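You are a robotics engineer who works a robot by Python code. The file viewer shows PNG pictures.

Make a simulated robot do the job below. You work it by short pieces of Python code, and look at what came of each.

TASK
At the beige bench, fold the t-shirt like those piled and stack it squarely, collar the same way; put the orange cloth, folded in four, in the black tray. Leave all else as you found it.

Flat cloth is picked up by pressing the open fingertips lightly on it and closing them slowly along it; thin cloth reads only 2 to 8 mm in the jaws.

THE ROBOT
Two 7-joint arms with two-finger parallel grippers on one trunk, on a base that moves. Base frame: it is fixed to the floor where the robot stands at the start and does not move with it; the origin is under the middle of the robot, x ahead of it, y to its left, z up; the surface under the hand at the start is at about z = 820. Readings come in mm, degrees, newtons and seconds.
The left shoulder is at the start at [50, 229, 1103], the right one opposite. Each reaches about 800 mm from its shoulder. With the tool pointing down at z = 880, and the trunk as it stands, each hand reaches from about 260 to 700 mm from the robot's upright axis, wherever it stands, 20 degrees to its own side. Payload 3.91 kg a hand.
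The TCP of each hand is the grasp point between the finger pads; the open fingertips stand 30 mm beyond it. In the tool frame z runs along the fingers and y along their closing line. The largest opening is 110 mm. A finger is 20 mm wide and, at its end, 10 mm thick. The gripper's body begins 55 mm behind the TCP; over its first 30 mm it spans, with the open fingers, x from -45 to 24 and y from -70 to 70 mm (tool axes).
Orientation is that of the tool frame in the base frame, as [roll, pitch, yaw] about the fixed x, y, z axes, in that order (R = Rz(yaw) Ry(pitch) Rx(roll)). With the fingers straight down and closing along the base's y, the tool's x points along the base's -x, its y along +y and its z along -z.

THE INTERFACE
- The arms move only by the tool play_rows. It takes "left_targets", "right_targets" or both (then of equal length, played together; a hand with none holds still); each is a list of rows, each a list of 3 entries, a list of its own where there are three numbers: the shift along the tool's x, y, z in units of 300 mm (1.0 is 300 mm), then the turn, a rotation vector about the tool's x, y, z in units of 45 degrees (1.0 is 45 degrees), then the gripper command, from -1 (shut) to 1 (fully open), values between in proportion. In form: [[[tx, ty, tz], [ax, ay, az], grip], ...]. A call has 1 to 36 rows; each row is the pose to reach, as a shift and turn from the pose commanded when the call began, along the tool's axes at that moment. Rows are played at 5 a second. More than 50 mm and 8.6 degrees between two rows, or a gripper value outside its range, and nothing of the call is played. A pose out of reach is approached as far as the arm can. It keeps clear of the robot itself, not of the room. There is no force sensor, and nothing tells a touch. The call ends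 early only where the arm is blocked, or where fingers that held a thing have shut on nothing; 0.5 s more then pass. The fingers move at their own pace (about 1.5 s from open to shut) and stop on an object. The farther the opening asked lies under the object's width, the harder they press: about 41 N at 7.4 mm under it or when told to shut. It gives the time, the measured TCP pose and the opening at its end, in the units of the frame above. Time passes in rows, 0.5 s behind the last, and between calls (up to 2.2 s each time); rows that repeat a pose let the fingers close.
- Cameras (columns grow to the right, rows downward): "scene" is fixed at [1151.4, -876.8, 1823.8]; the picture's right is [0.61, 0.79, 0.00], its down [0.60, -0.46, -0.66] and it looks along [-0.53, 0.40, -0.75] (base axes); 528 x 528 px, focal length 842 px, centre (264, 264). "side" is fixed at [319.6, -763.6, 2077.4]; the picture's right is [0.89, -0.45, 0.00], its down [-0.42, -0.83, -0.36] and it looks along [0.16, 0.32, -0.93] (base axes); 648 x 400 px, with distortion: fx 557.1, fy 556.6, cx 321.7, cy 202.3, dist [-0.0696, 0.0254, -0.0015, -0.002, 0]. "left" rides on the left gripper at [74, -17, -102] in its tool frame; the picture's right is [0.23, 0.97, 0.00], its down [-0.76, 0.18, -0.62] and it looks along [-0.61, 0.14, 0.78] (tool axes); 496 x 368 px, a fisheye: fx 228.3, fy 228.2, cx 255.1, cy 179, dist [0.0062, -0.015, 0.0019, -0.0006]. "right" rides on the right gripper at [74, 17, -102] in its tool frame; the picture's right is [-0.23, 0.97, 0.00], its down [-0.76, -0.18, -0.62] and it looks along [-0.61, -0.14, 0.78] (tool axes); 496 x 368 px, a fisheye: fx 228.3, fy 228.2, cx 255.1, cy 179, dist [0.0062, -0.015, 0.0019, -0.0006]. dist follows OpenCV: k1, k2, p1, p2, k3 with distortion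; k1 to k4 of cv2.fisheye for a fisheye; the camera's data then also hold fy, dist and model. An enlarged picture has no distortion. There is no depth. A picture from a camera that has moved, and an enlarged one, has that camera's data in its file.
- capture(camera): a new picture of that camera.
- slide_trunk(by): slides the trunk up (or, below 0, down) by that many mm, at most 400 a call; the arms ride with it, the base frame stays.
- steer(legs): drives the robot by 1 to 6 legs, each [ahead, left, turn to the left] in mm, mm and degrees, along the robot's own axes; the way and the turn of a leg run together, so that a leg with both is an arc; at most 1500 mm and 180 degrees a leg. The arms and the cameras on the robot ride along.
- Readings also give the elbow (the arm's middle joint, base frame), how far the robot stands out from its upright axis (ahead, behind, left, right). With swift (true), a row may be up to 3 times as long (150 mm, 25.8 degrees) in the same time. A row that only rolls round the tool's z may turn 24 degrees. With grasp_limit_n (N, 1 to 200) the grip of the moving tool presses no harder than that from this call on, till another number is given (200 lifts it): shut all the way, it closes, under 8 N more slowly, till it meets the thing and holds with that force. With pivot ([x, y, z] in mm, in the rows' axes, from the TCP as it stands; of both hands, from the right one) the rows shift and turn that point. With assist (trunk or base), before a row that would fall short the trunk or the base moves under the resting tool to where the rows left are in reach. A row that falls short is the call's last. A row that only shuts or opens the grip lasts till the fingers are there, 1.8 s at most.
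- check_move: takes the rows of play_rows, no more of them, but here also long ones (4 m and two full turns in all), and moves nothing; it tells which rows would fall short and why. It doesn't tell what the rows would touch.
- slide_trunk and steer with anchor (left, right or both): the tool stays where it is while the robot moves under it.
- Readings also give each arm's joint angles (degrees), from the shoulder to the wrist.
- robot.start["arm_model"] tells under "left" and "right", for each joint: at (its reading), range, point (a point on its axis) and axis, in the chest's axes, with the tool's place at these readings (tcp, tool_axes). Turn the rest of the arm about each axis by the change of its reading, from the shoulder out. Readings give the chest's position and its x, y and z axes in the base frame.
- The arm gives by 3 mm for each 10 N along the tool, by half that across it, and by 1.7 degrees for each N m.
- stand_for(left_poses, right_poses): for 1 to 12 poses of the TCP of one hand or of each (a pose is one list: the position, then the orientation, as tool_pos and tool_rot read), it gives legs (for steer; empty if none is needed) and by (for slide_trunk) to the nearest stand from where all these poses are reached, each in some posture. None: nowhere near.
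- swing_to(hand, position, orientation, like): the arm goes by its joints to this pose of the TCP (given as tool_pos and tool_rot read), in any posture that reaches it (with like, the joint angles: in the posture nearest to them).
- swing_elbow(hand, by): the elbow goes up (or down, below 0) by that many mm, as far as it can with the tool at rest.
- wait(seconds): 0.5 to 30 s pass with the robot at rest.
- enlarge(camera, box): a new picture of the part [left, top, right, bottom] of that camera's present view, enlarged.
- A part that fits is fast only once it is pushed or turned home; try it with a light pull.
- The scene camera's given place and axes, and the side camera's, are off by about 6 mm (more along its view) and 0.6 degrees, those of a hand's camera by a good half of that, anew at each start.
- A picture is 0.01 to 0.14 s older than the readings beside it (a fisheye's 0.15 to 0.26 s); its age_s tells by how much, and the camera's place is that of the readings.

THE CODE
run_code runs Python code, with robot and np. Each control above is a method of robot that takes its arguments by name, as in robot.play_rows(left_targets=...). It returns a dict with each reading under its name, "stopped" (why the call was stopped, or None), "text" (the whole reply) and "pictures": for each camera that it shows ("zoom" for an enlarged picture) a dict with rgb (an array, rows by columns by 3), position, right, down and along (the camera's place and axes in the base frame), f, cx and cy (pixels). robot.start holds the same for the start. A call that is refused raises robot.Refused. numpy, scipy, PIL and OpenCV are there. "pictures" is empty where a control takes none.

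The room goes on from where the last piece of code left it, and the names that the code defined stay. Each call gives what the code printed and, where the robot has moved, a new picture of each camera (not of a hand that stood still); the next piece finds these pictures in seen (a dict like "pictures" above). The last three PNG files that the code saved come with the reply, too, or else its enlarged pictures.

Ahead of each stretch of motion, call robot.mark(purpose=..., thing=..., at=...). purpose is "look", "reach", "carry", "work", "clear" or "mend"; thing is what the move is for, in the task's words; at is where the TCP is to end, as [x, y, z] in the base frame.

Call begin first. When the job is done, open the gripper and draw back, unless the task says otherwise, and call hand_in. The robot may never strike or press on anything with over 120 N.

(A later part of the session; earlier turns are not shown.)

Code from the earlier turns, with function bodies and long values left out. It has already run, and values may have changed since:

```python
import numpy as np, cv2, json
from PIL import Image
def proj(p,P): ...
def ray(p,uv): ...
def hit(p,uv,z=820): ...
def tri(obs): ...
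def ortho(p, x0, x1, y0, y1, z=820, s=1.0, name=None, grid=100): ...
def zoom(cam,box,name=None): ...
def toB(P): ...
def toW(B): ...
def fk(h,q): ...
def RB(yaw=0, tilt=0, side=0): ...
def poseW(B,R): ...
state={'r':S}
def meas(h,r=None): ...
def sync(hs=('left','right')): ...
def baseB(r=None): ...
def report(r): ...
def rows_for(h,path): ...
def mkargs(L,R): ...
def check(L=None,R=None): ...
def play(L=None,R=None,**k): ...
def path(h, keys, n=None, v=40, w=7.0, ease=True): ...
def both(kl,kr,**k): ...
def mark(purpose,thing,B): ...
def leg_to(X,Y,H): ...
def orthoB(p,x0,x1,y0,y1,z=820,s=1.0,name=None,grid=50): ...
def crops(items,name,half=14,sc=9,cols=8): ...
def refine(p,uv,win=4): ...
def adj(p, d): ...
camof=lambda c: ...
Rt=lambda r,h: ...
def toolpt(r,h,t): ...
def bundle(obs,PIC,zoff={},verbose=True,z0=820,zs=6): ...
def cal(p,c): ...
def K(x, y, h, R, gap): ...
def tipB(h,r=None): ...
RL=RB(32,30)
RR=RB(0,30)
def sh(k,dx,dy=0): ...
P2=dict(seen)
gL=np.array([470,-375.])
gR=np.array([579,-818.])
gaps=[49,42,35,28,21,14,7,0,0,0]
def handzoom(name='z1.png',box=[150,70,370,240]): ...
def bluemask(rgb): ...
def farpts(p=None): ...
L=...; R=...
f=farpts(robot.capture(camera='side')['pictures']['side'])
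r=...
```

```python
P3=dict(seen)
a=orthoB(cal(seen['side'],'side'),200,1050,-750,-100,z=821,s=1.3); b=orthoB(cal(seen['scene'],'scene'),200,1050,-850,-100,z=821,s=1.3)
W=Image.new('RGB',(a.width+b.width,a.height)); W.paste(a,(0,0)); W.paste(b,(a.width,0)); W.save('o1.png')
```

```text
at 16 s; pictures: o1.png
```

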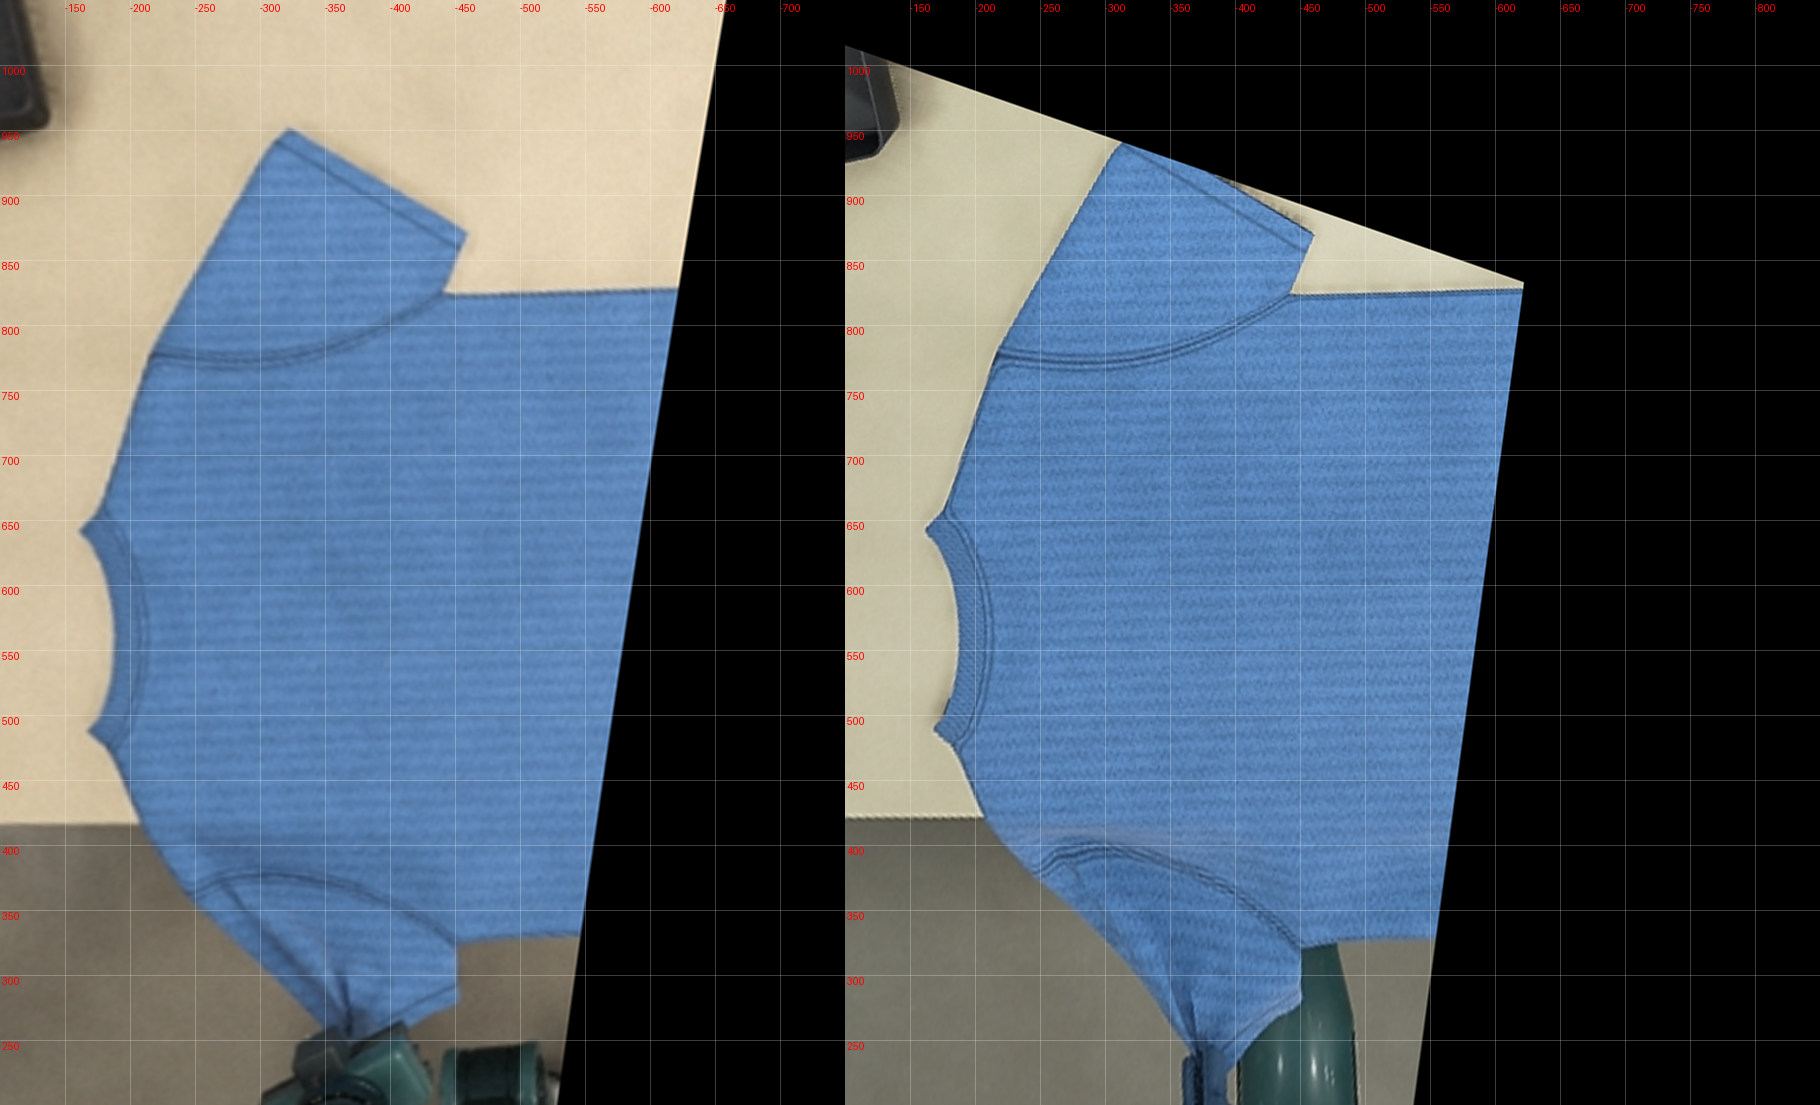

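```python
def arc(fx,Y,Rr,a,R,dh=0,gap=0,sgn=1):
    return K(fx+sgn*Rr*np.cos(np.radians(a)),Y,Rr*np.sin(np.radians(a))+dh,R,gap)
print(tipB('left'),tipB('right'))
kl=[arc(437,-378,173,a,RB(y,t)) for a,y,t in [(145,22,13),(120,13,8),(92,2,0),(68,-9,-10)]]
kr=[arc(449,-797,74,a,RB(0,t),dh=8) for a,t in [(140,13),(118,8),(92,0),(68,-10)]]
check(kl,kr)
kl2=[arc(437,-378,168,45,RB(-18,-22)),K(594,-378,18,RB(-26,-35),0)]; kr2=[arc(449,-797,68,48,RB(0,-22),dh=8),K(503,-797,24,RB(0,-35),0)]
for X in (200,): check([sh(k,X+61.5) for k in kl[-1:]+kl2],[sh(k,X+61.5) for k in kr[-1:]+kr2])
```

```text
[ 266.3 -379.   852.3] [ 375.7 -797.7  857.9]
right hand would fall short: row 4 (row 4: joint 1, 2 at its end (1 is at the shoulder); short by 18.0 mm and 5.0 degrees; another posture of the arm reaches the last pose; with assist the robot looks for a place from which the rows are in reach)
every row is in reach
at 16 s; pictures: scene, side
```

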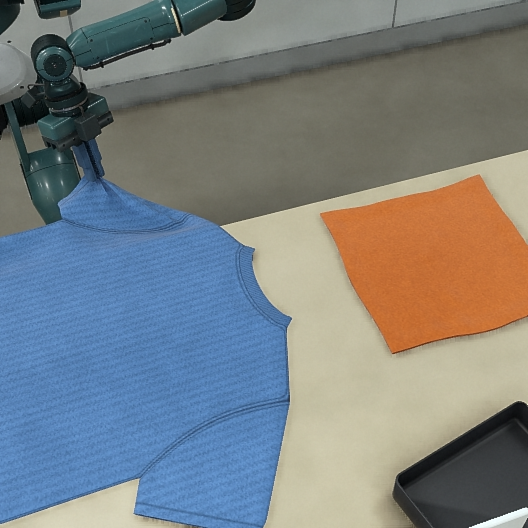

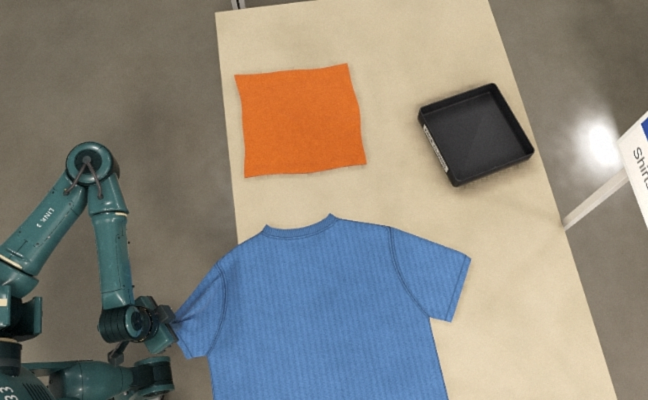

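```python
kl=[arc(437,-378,173,a,RB(y,t)) for a,y,t in [(145,22,13),(120,13,8),(98,5,3),(82,-3,-4)]]
kr=[arc(449,-797,74,a,RB(0,t),dh=8) for a,t in [(140,13),(118,9),(98,4),(80,0)]]
L,R=both(kl,kr,v=28,w=5); print(len(L))
c=check(L,R)
if 'every row' in c['text']:
    mark('work','t-shirt',K(594,-378,18,RB(-26,-35),0)[0])
    r=play(L,R)
    if not r['stopped']:
        b=baseB(); r=robot.steer(legs=[leg_to(155,b[1],0)],anchor='both'); report(r); sync()
```

```text
13
every row is in reach
t 19.7 stopped None base [ -62.1 -582.     0.6] chest z 1102.4
  left [ 462.5 -378.8 1019.8] err [-0.6 -0.7 -1.1] [-0.  -0.1 -0.2] gap 6.2 q [ 103.   34.  -92.   78.  -78.  101. -139.] elbow [ 247. -189. 1164.]
  right [ 462.3 -797.4  929.9] err [ 0.4 -0.4  0. ] [ 0.  -0.2  0.1] gap 3.4 q [-61. 147.  48.  87. 117. -69.  40.] elbow [ 232. -964. 1220.]
t 24.8 stopped None base [ 157.4 -577.1    0. ] chest z 1103.4
  left [ 462.  -377.9 1019.9] err [-1.1  0.2 -1. ] [ 0.   0.1 -0.1] gap 6.2 q [ 109.   58.  -87.  131.  -66.   99. -108.] elbow [ 379.  -98. 1162.]
  right [ 462.  -795.8  929.2] err [ 0.2  1.2 -0.7] [-0.2  0.3  0.1] gap 3.4 q [-41. 128.  40. 138. 104. -64.  70.] elbow [  350. -1044.  1245.]
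at 25 s; pictures: scene, right, left, side
```

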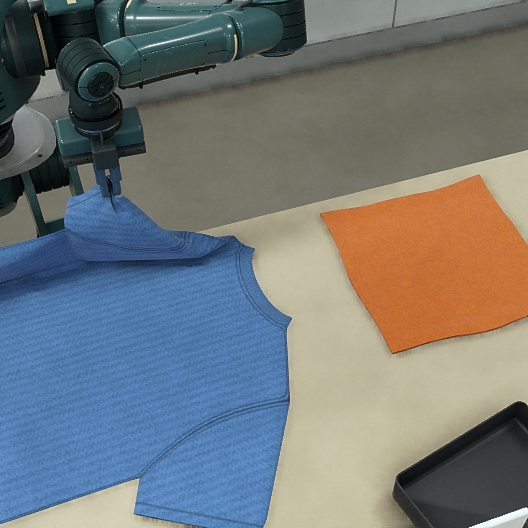

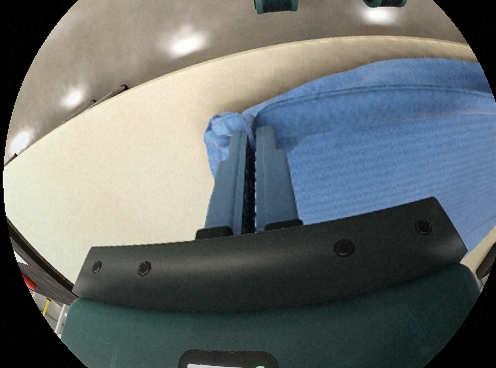

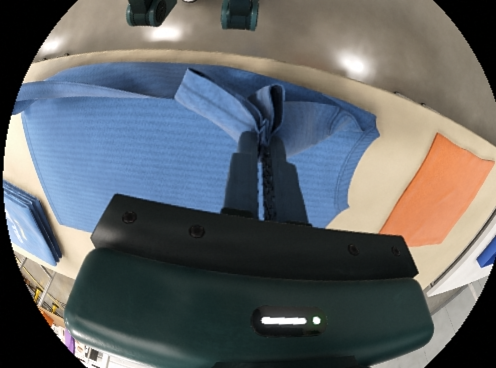

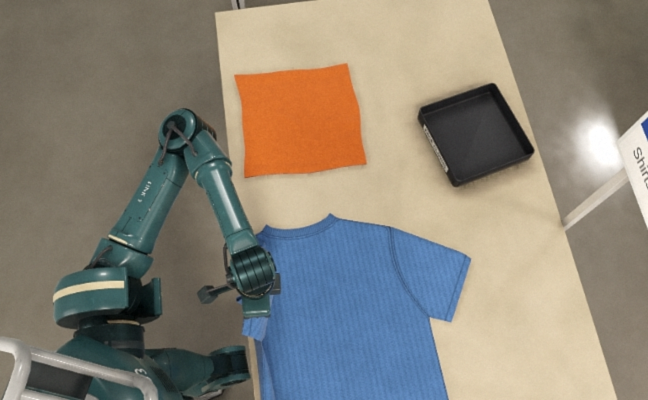

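```python
a=zoom('scene',[0,150,300,350]); Image.fromarray(a['rgb']).resize((1056,1056),Image.LANCZOS).save('z1.png')
handzoom('z2.png',[120,30,390,260])
orthoB(cal(seen['left'],'left'),350,900,-1000,-100,z=821,s=1.5,name='o1.png')
```

```text
at 25 s; pictures: z1.png, z2.png, o1.png
```

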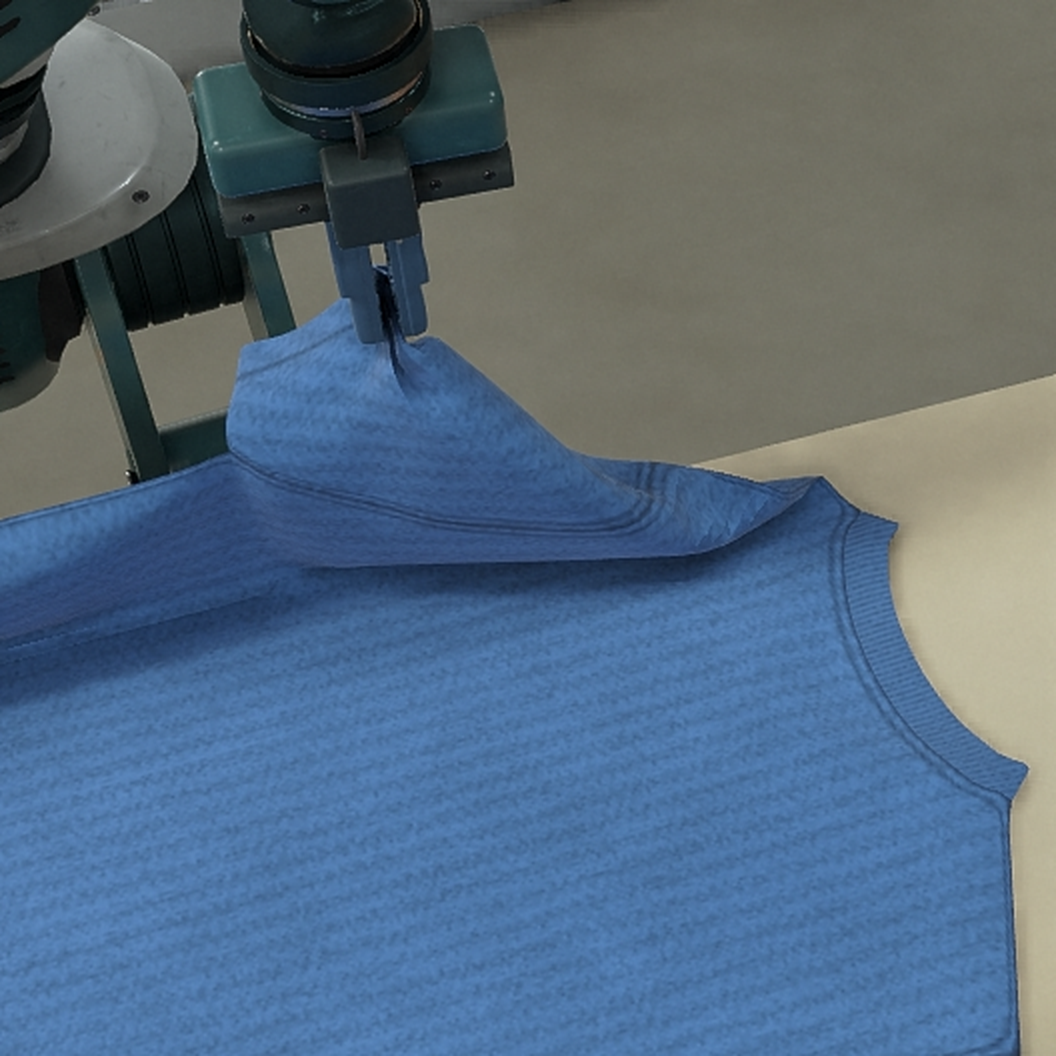

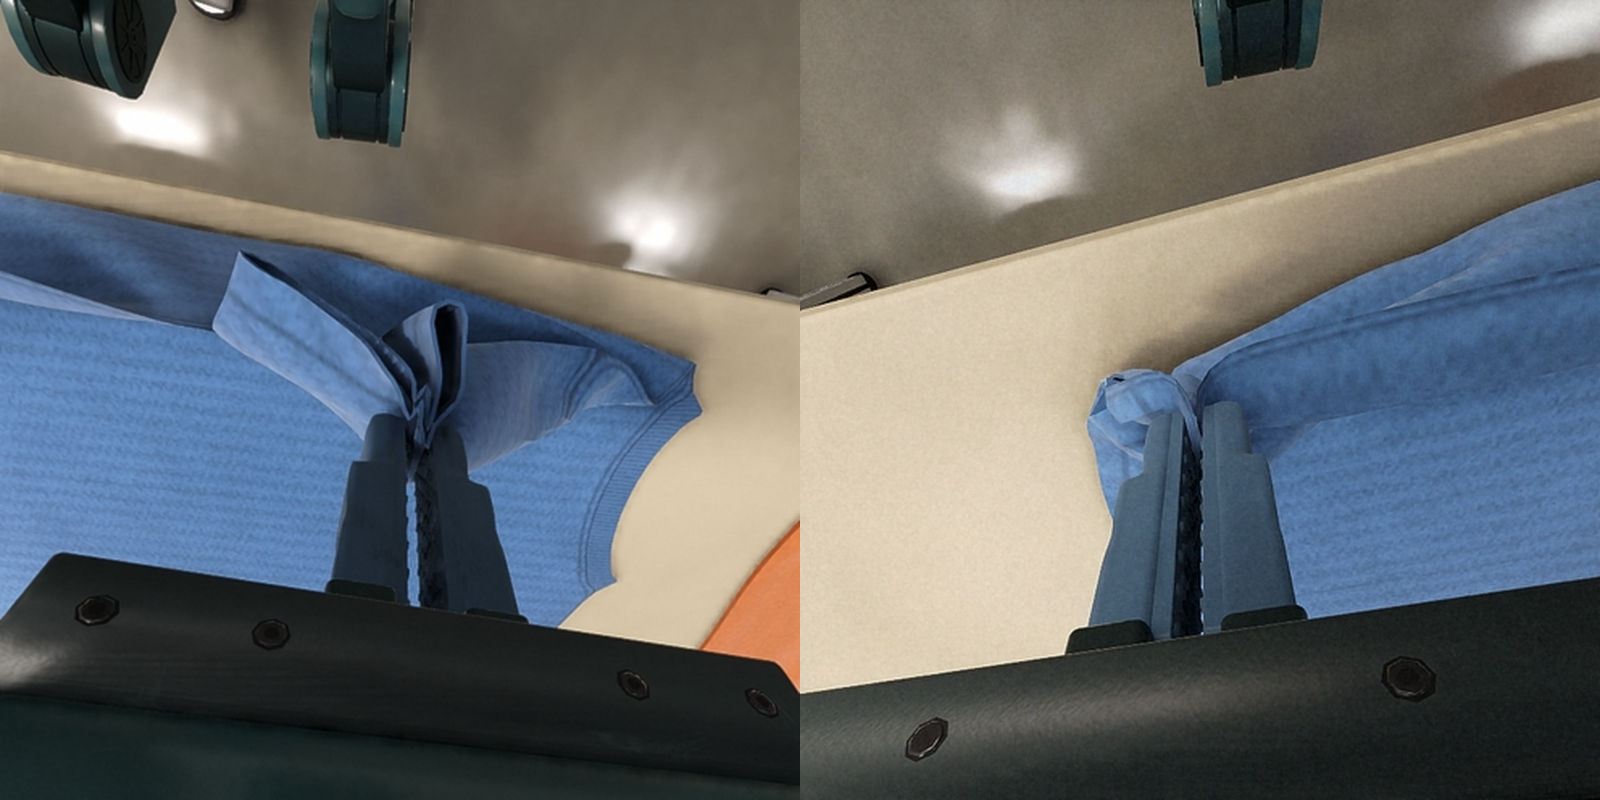

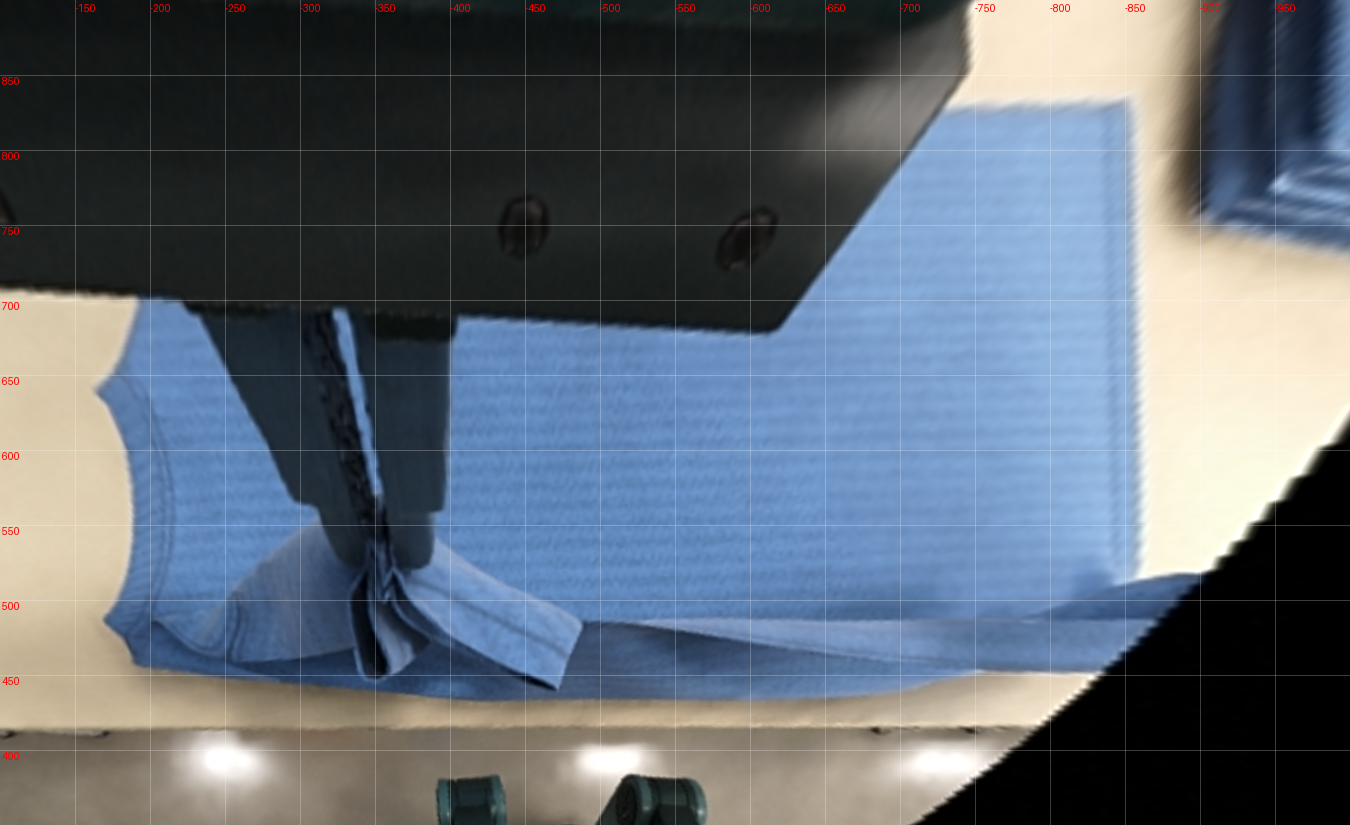

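```python
for tl,tr in [(-45,-45),(-55,-55)]:
    kl=[arc(437,-376,170,58,RB(-12,tl*0.4)),arc(437,-374,162,32,RB(-20,tl*0.75)),K(592,-372,28,RB(-26,tl),0)]
    kr=[K(478,-797,68,RB(0,tr*0.4),0),K(493,-797,50,RB(0,tr*0.75),0),K(503,-797,30,RB(0,tr),0)]
    L,R=both(kl,kr,v=25,w=5); print(len(L)); c=check(L,R)
```

```text
12
right hand would fall short: row 11, 12 (row 11: joint 1, 2 at its end (1 is at the shoulder); short by 6.0 mm and 2.0 degrees; another posture of the arm reaches the last pose; with assist the robot looks for a place from which the rows are in reach)
14
left hand would fall short: row 14 (row 14: joint 6, 7 at its end (1 is at the shoulder); short by 6.0 mm and 1.0 degrees; another posture of the arm reaches the last pose; with assist the robot looks for a place from which the rows are in reach)
right hand would fall short: row 11, 12, 13, 14 (row 11: joint 1, 2 at its end (1 is at the shoulder); short by 6.0 mm and 3.0 degrees; another posture of the arm reaches the last pose; with assist the robot looks for a place from which the rows are in reach)
at 25 s; pictures: scene, side
```

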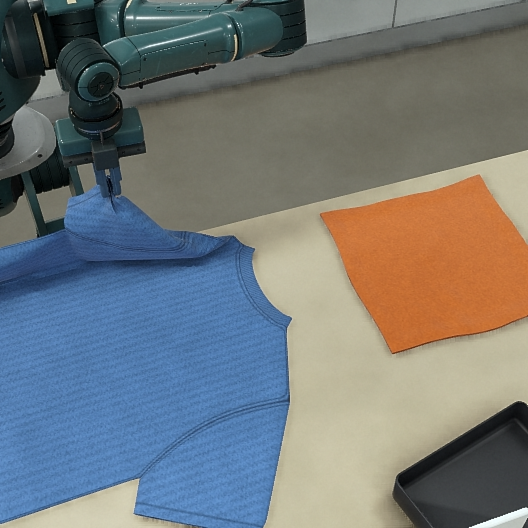

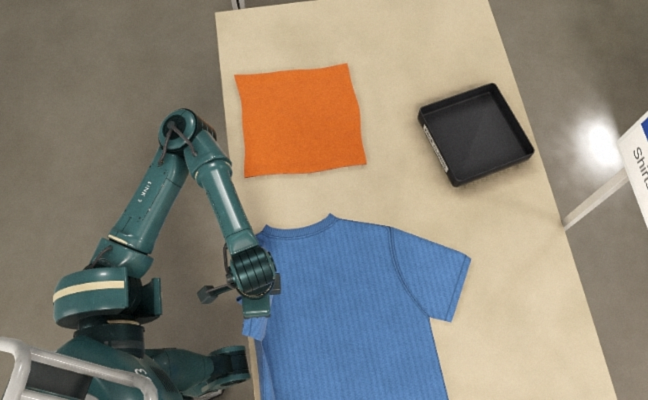

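```python
kl=[arc(437,-376,170,58,RB(-12,-18)),arc(437,-374,164,34,RB(-19,-31)),K(588,-372,55,RB(-23,-40),0)]
kr=[K(478,-797,68,RB(0,-15),0),K(491,-797,53,RB(0,-27),0),K(498,-797,42,RB(0,-35),0)]
L,R=both(kl,kr,v=25,w=5); c=check(L,R)
if 'every row' in c['text']:
    r=play(L,R)
    a=zoom('scene',[0,170,300,390]); Image.fromarray(a['rgb']).resize((1056,1056),Image.LANCZOS).save('z1.png')
    handzoom('z2.png',[120,30,390,260])
```

```text
every row is in reach
t 28.5 stopped None base [ 157.4 -577.1    0. ] chest z 1104.0
  left [ 605.3 -379.8  903.1] err [-0.5 -0.2  0.3] [ 0.  -0.3 -0.2] gap 6.1 q [  96.   25. -111.   72.  -64.  111. -158.] elbow [ 496. -238. 1127.]
  right [ 514.5 -797.3  890.9] err [-0.7 -0.3  0.2] [ 0.1 -0.4  0.1] gap 3.4 q [-65. 143.  44. 100. 133. -83.  41.] elbow [ 444. -984. 1200.]
at 29 s; pictures: scene, right, left, side, z1.png, z2.png
```

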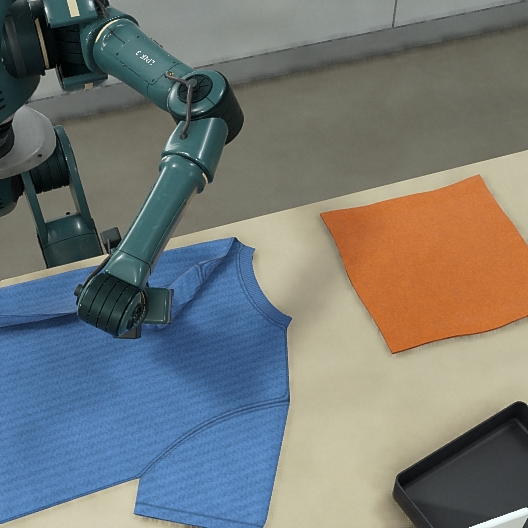

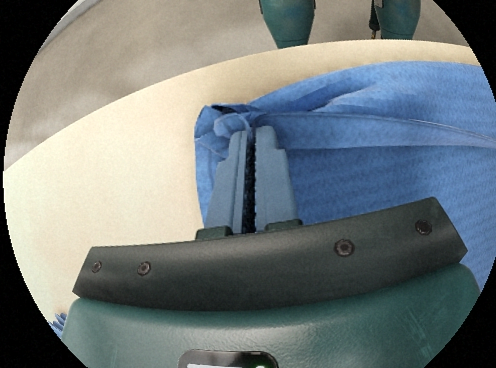

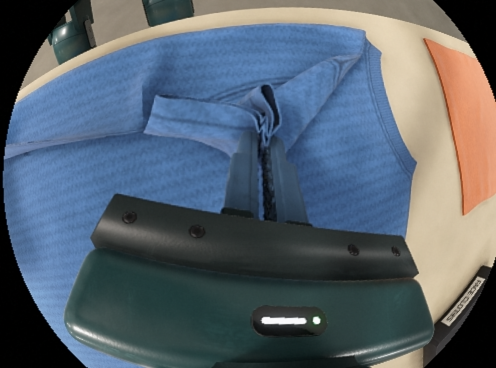

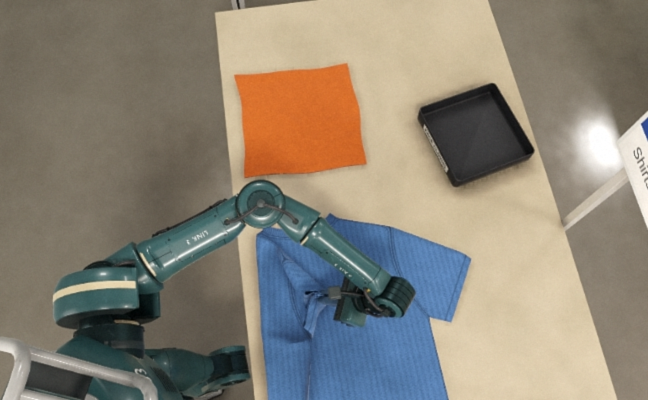

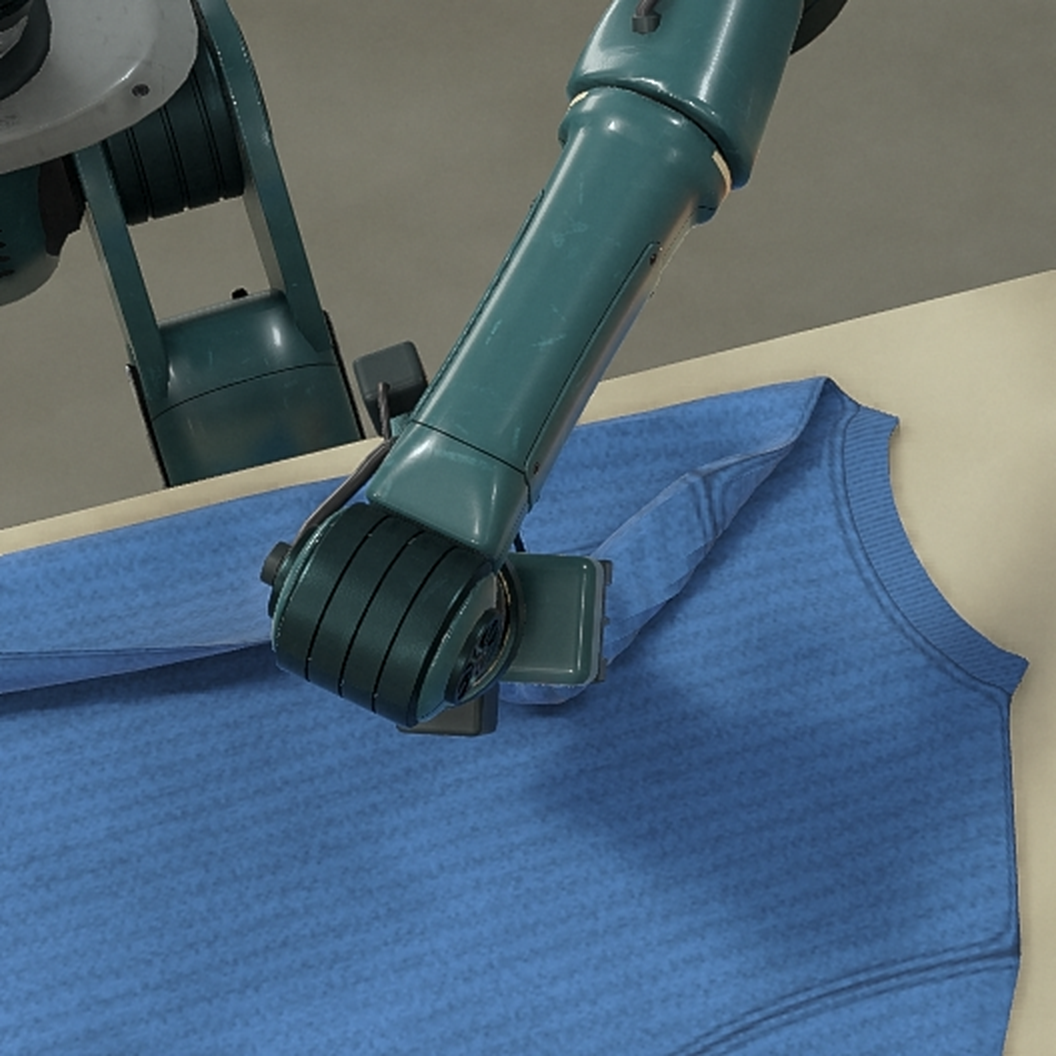

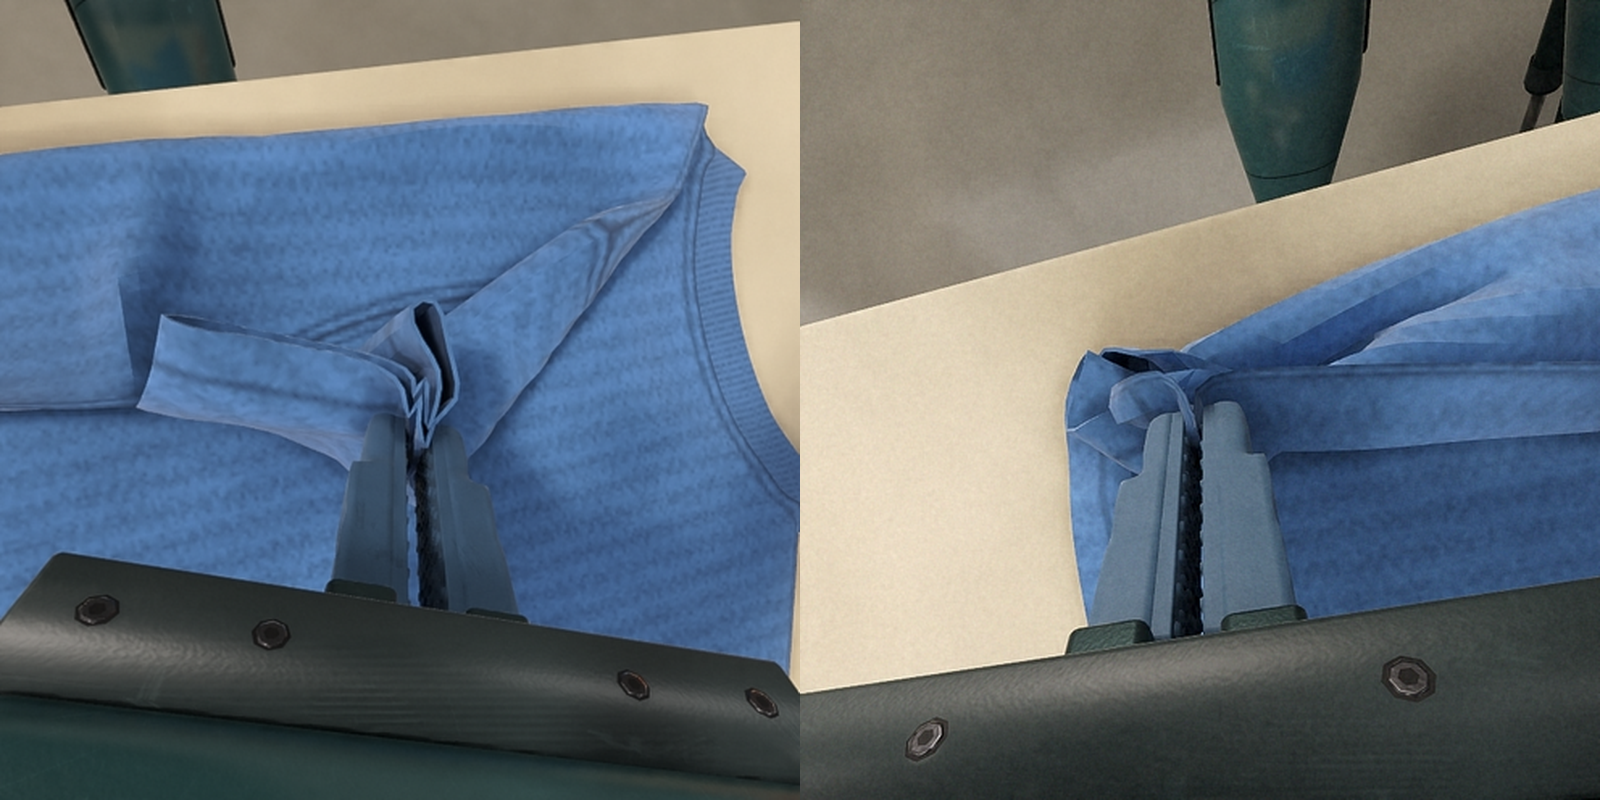

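```python
def tops(name='o1.png',cams=('left','right','side'),x0=380,x1=900,y0=-950,y1=-100,z=826,s=1.3,src=None):
    src=src or seen
    ims=[orthoB(cal(src[c],c),x0,x1,y0,y1,z=z,s=s) for c in cams]
    W=Image.new('RGB',(ims[0].width,sum(i.height for i in ims)))
    for k,i in enumerate(ims): W.paste(i,(0,k*i.height))
    W.save(name)
tops(x1=750,s=1.6)
```

```text
at 29 s; pictures: o1.png
```

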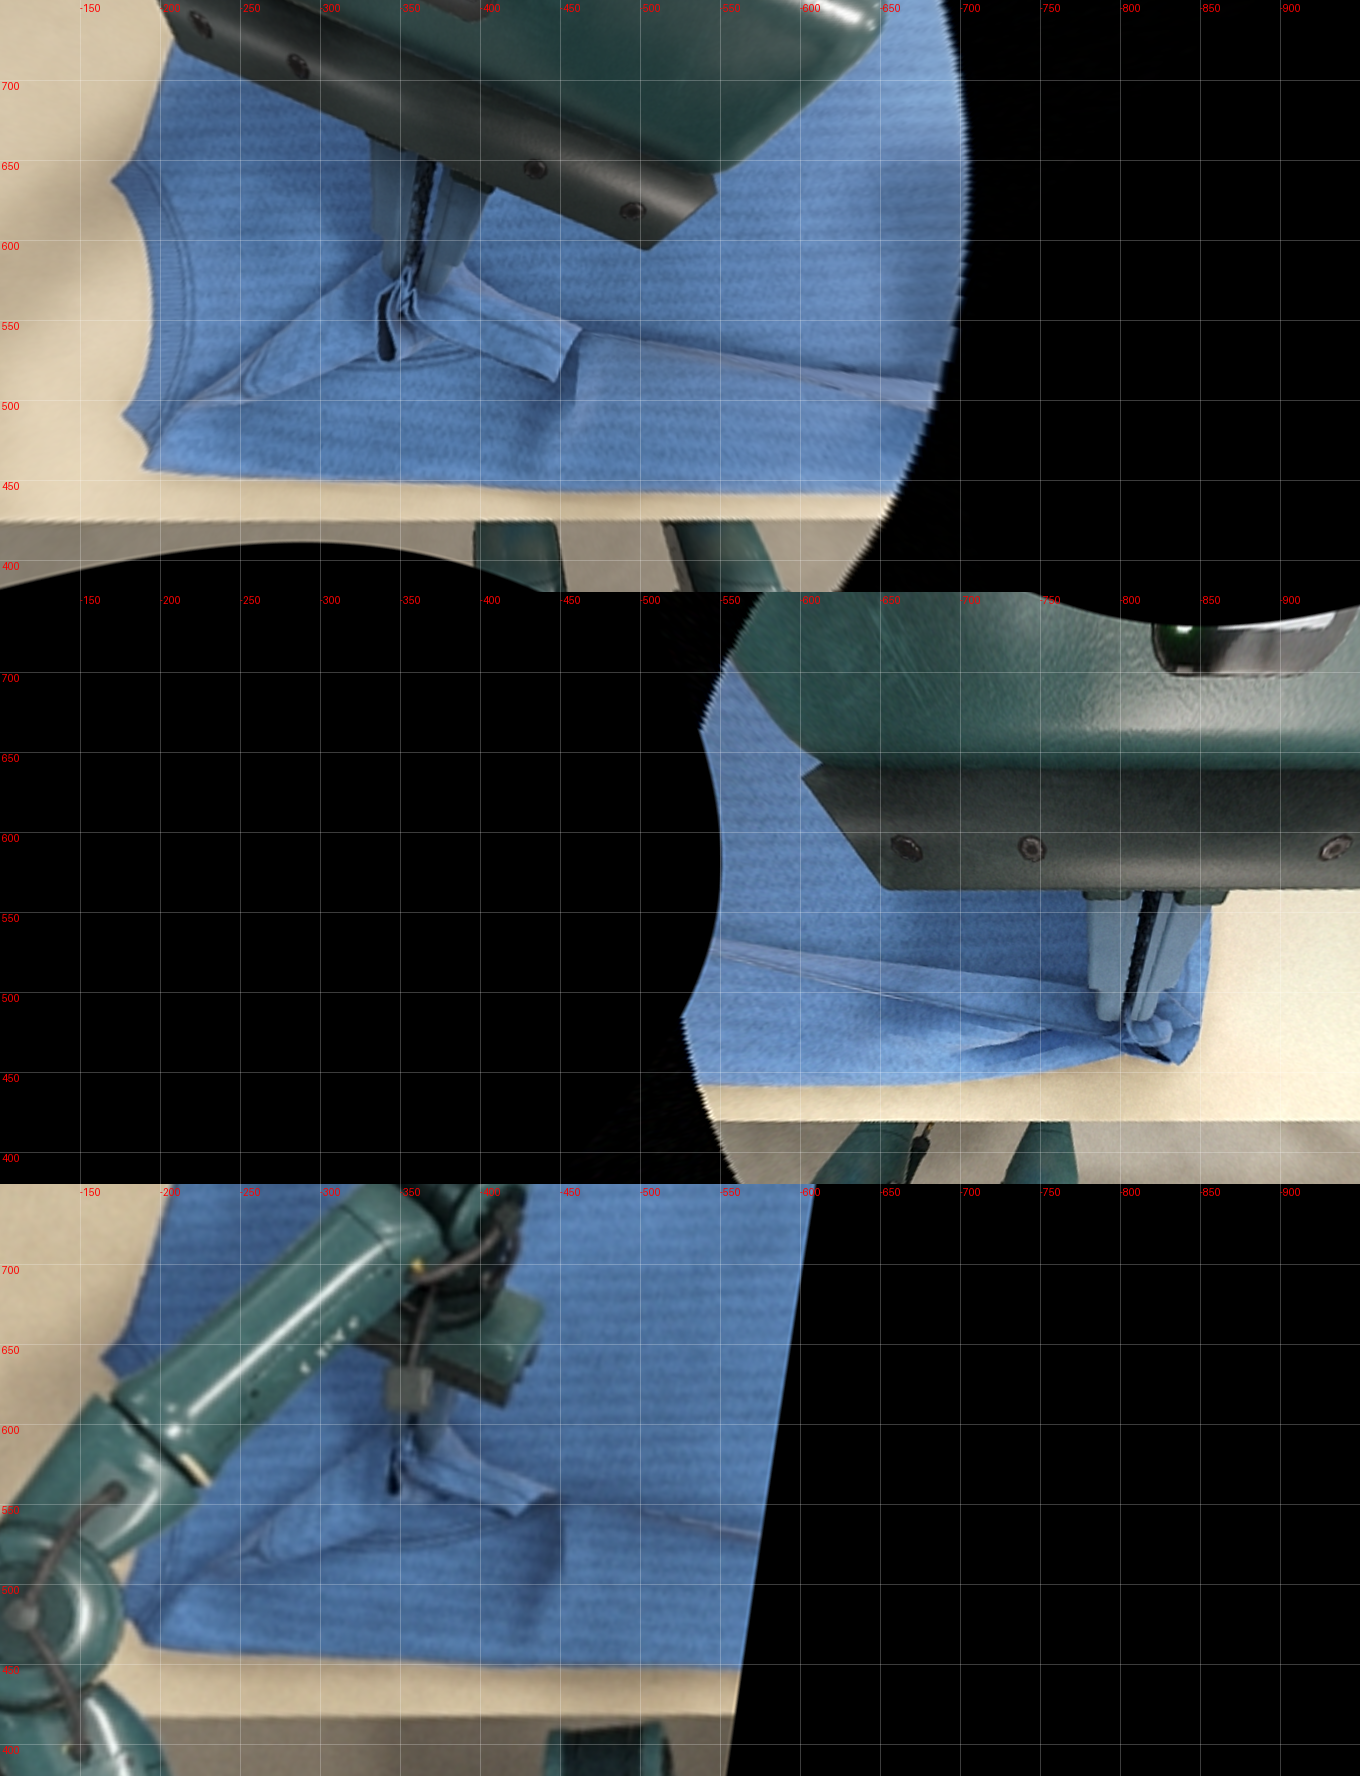

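```python
mark('mend','t-shirt',K(425,-348,172,RB(-5,-18),0)[0])
kl=[K(540,-362,125,RB(-17,-33),0),K(480,-352,168,RB(-10,-24),0),K(425,-346,172,RB(-5,-18),0)]
kr=[K(492,-793,50,RB(0,-33),0),K(480,-789,58,RB(0,-30),0),K(468,-786,62,RB(0,-28),0)]
L,R=both(kl,kr,v=28,w=5); c=check(L,R)
if 'every row' in c['text']:
    r=play(L,R)
    a=zoom('scene',[0,150,300,370]); Image.fromarray(a['rgb']).resize((1056,1056),Image.LANCZOS).save('z1.png')
    tops(x1=750,s=1.6,src={c:robot.capture(camera=c)['pictures'][c] for c in ('left','right','side')})
```

```text
every row is in reach
t 31.3 stopped None base [ 157.4 -577.1    0. ] chest z 1103.9
  left [ 434.  -346.6 1021.8] err [-0.3  0.2 -0.5] [-0.1  0.  -0.1] gap 6.1 q [ 124.   61. -107.  128.  -54.  100. -119.] elbow [ 348.  -88. 1191.]
  right [ 481.  -785.7  912. ] err [-1.1  0.3  0.3] [ 0.3  0.  -0. ] gap 3.4 q [-57. 139.  44. 114. 130. -77.  50.] elbow [  417. -1001.  1224.]
at 32 s; pictures: scene, right, left, side, z1.png, o1.png
```

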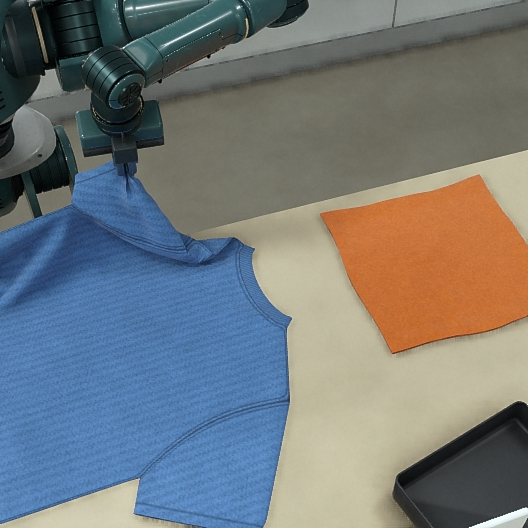

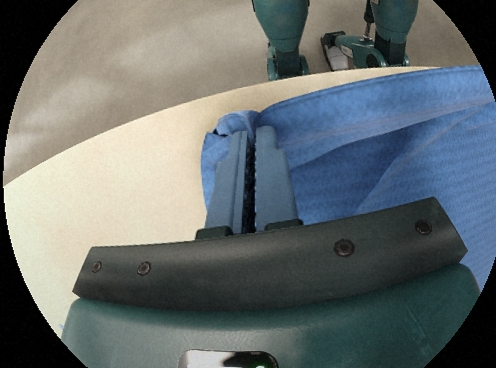

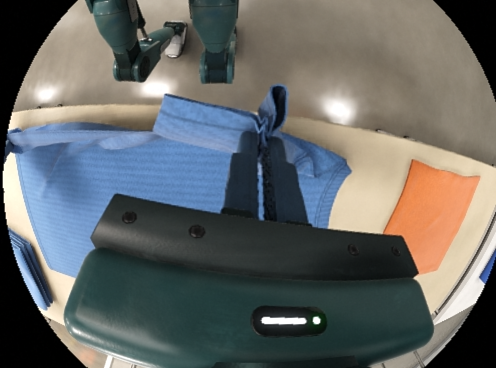

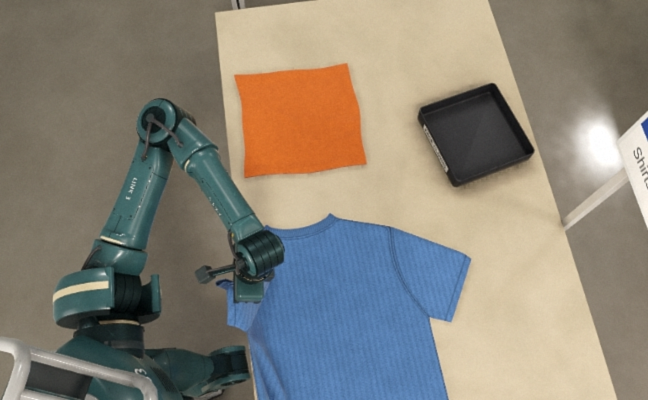

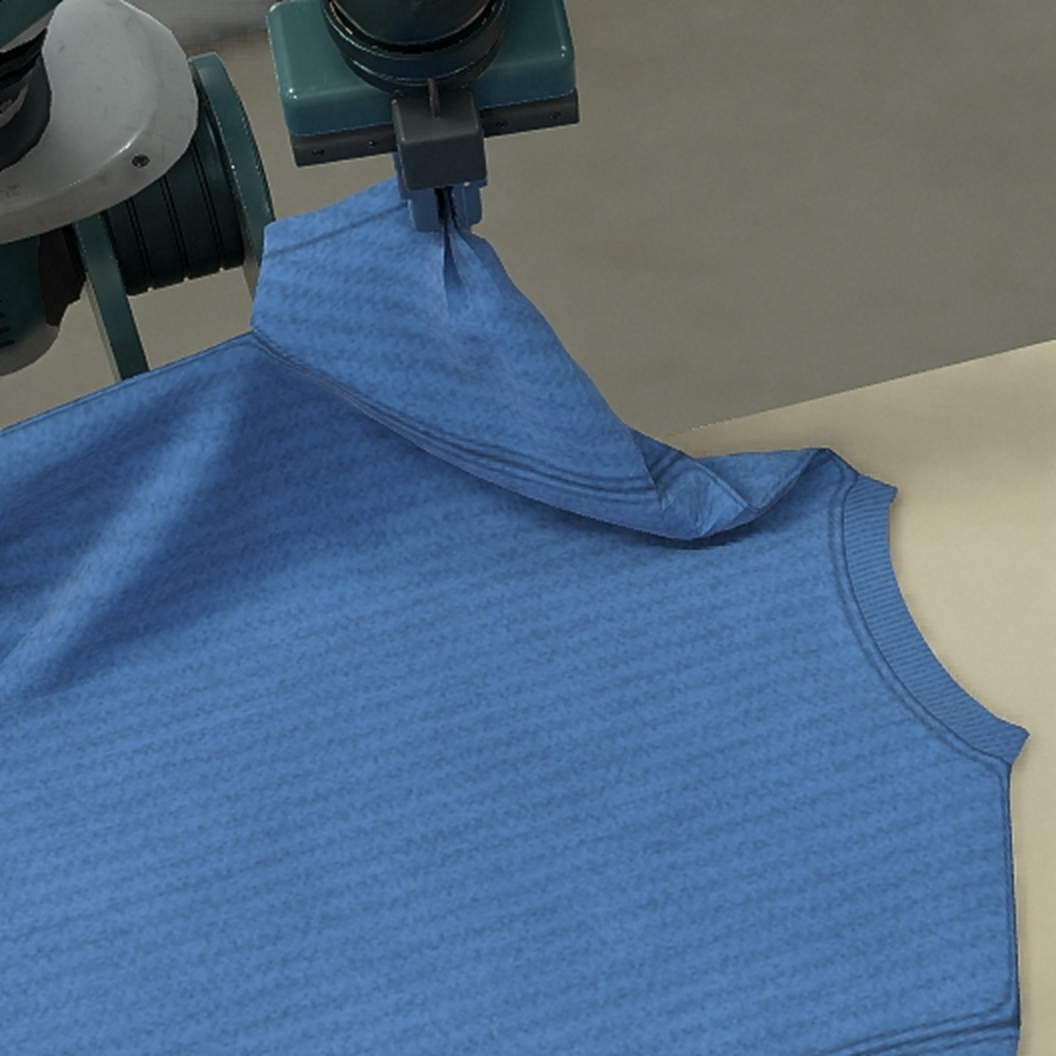

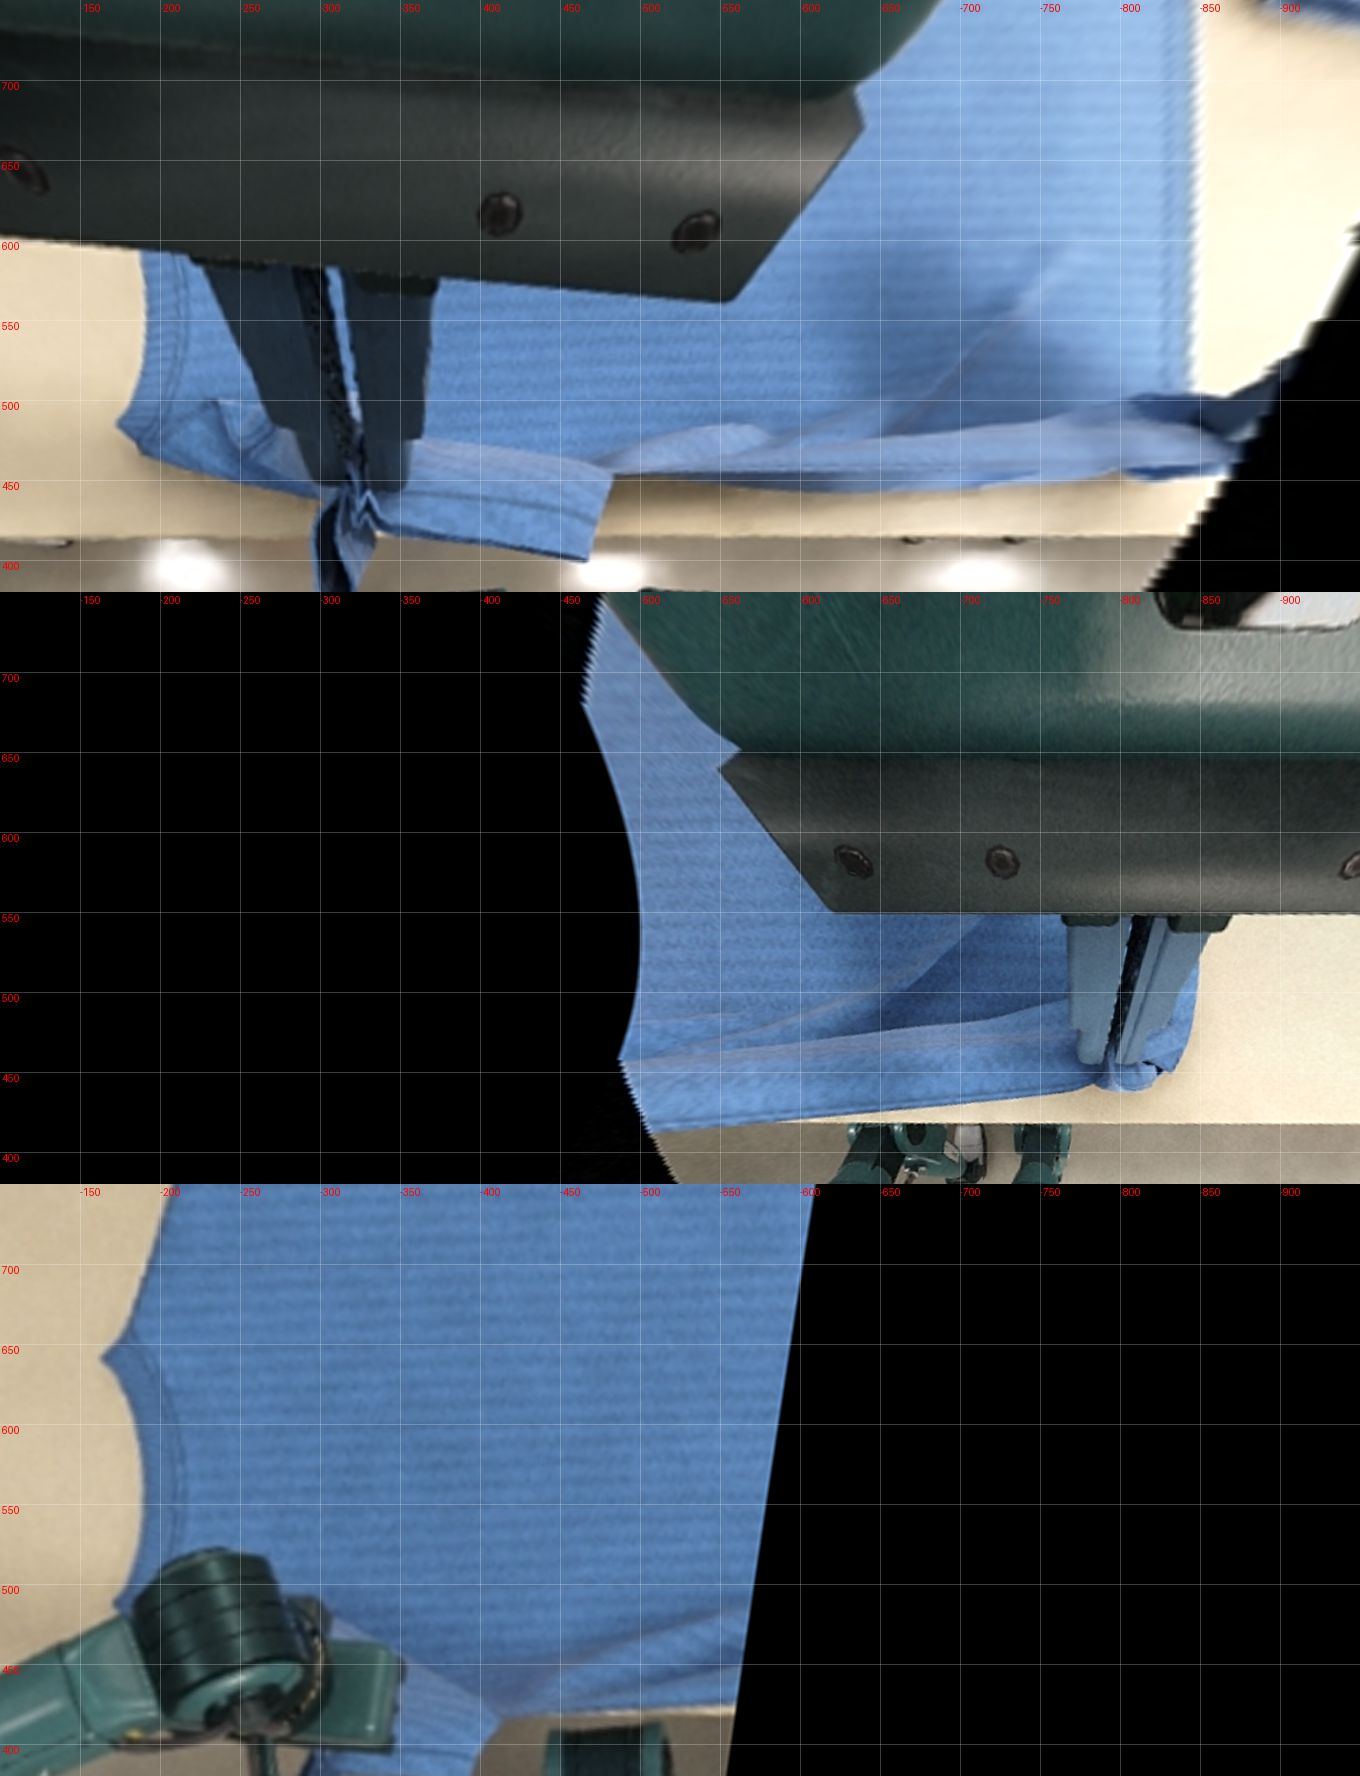

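```python
mark('mend','t-shirt',K(300,-383,105,RB(-5,-46),0)[0])
kl=[K(365,-372,152,RB(-5,-32),0),K(300,-384,108,RB(-5,-46),0)]
kr=[K(440,-794,62,RB(0,-32),0),K(408,-797,55,RB(0,-36),0)]
L,R=both(kl,kr,v=28,w=5); c=check(L,R)
if 'every row' in c['text']:
    r=play(L,R)
    a=zoom('scene',[0,120,300,370]); Image.fromarray(a['rgb']).resize((1056,1056),Image.LANCZOS).save('z1.png')
    tops(x0=250,x1=650,s=1.5,src={c:robot.capture(camera=c)['pictures'][c] for c in ('left','right','side')})
```

```text
every row is in reach
t 33.7 stopped None base [ 157.4 -577.1    0. ] chest z 1103.3
  left [ 321.  -386.1  953.9] err [-0.5 -0.3 -0.4] [ 0.1 -0.1 -0.2] gap 4.3 q [ 110.   53. -116.  138.  -44.   88. -110.] elbow [ 399. -114. 1164.]
  right [ 424.9 -796.8  903.2] err [-0.8  0.2 -0.4] [ 0.1 -0.1 -0.2] gap 3.4 q [-57. 135.  40. 121. 131. -77.  51.] elbow [  406. -1018.  1215.]
at 34 s; pictures: scene, right, left, side, z1.png, o1.png
```

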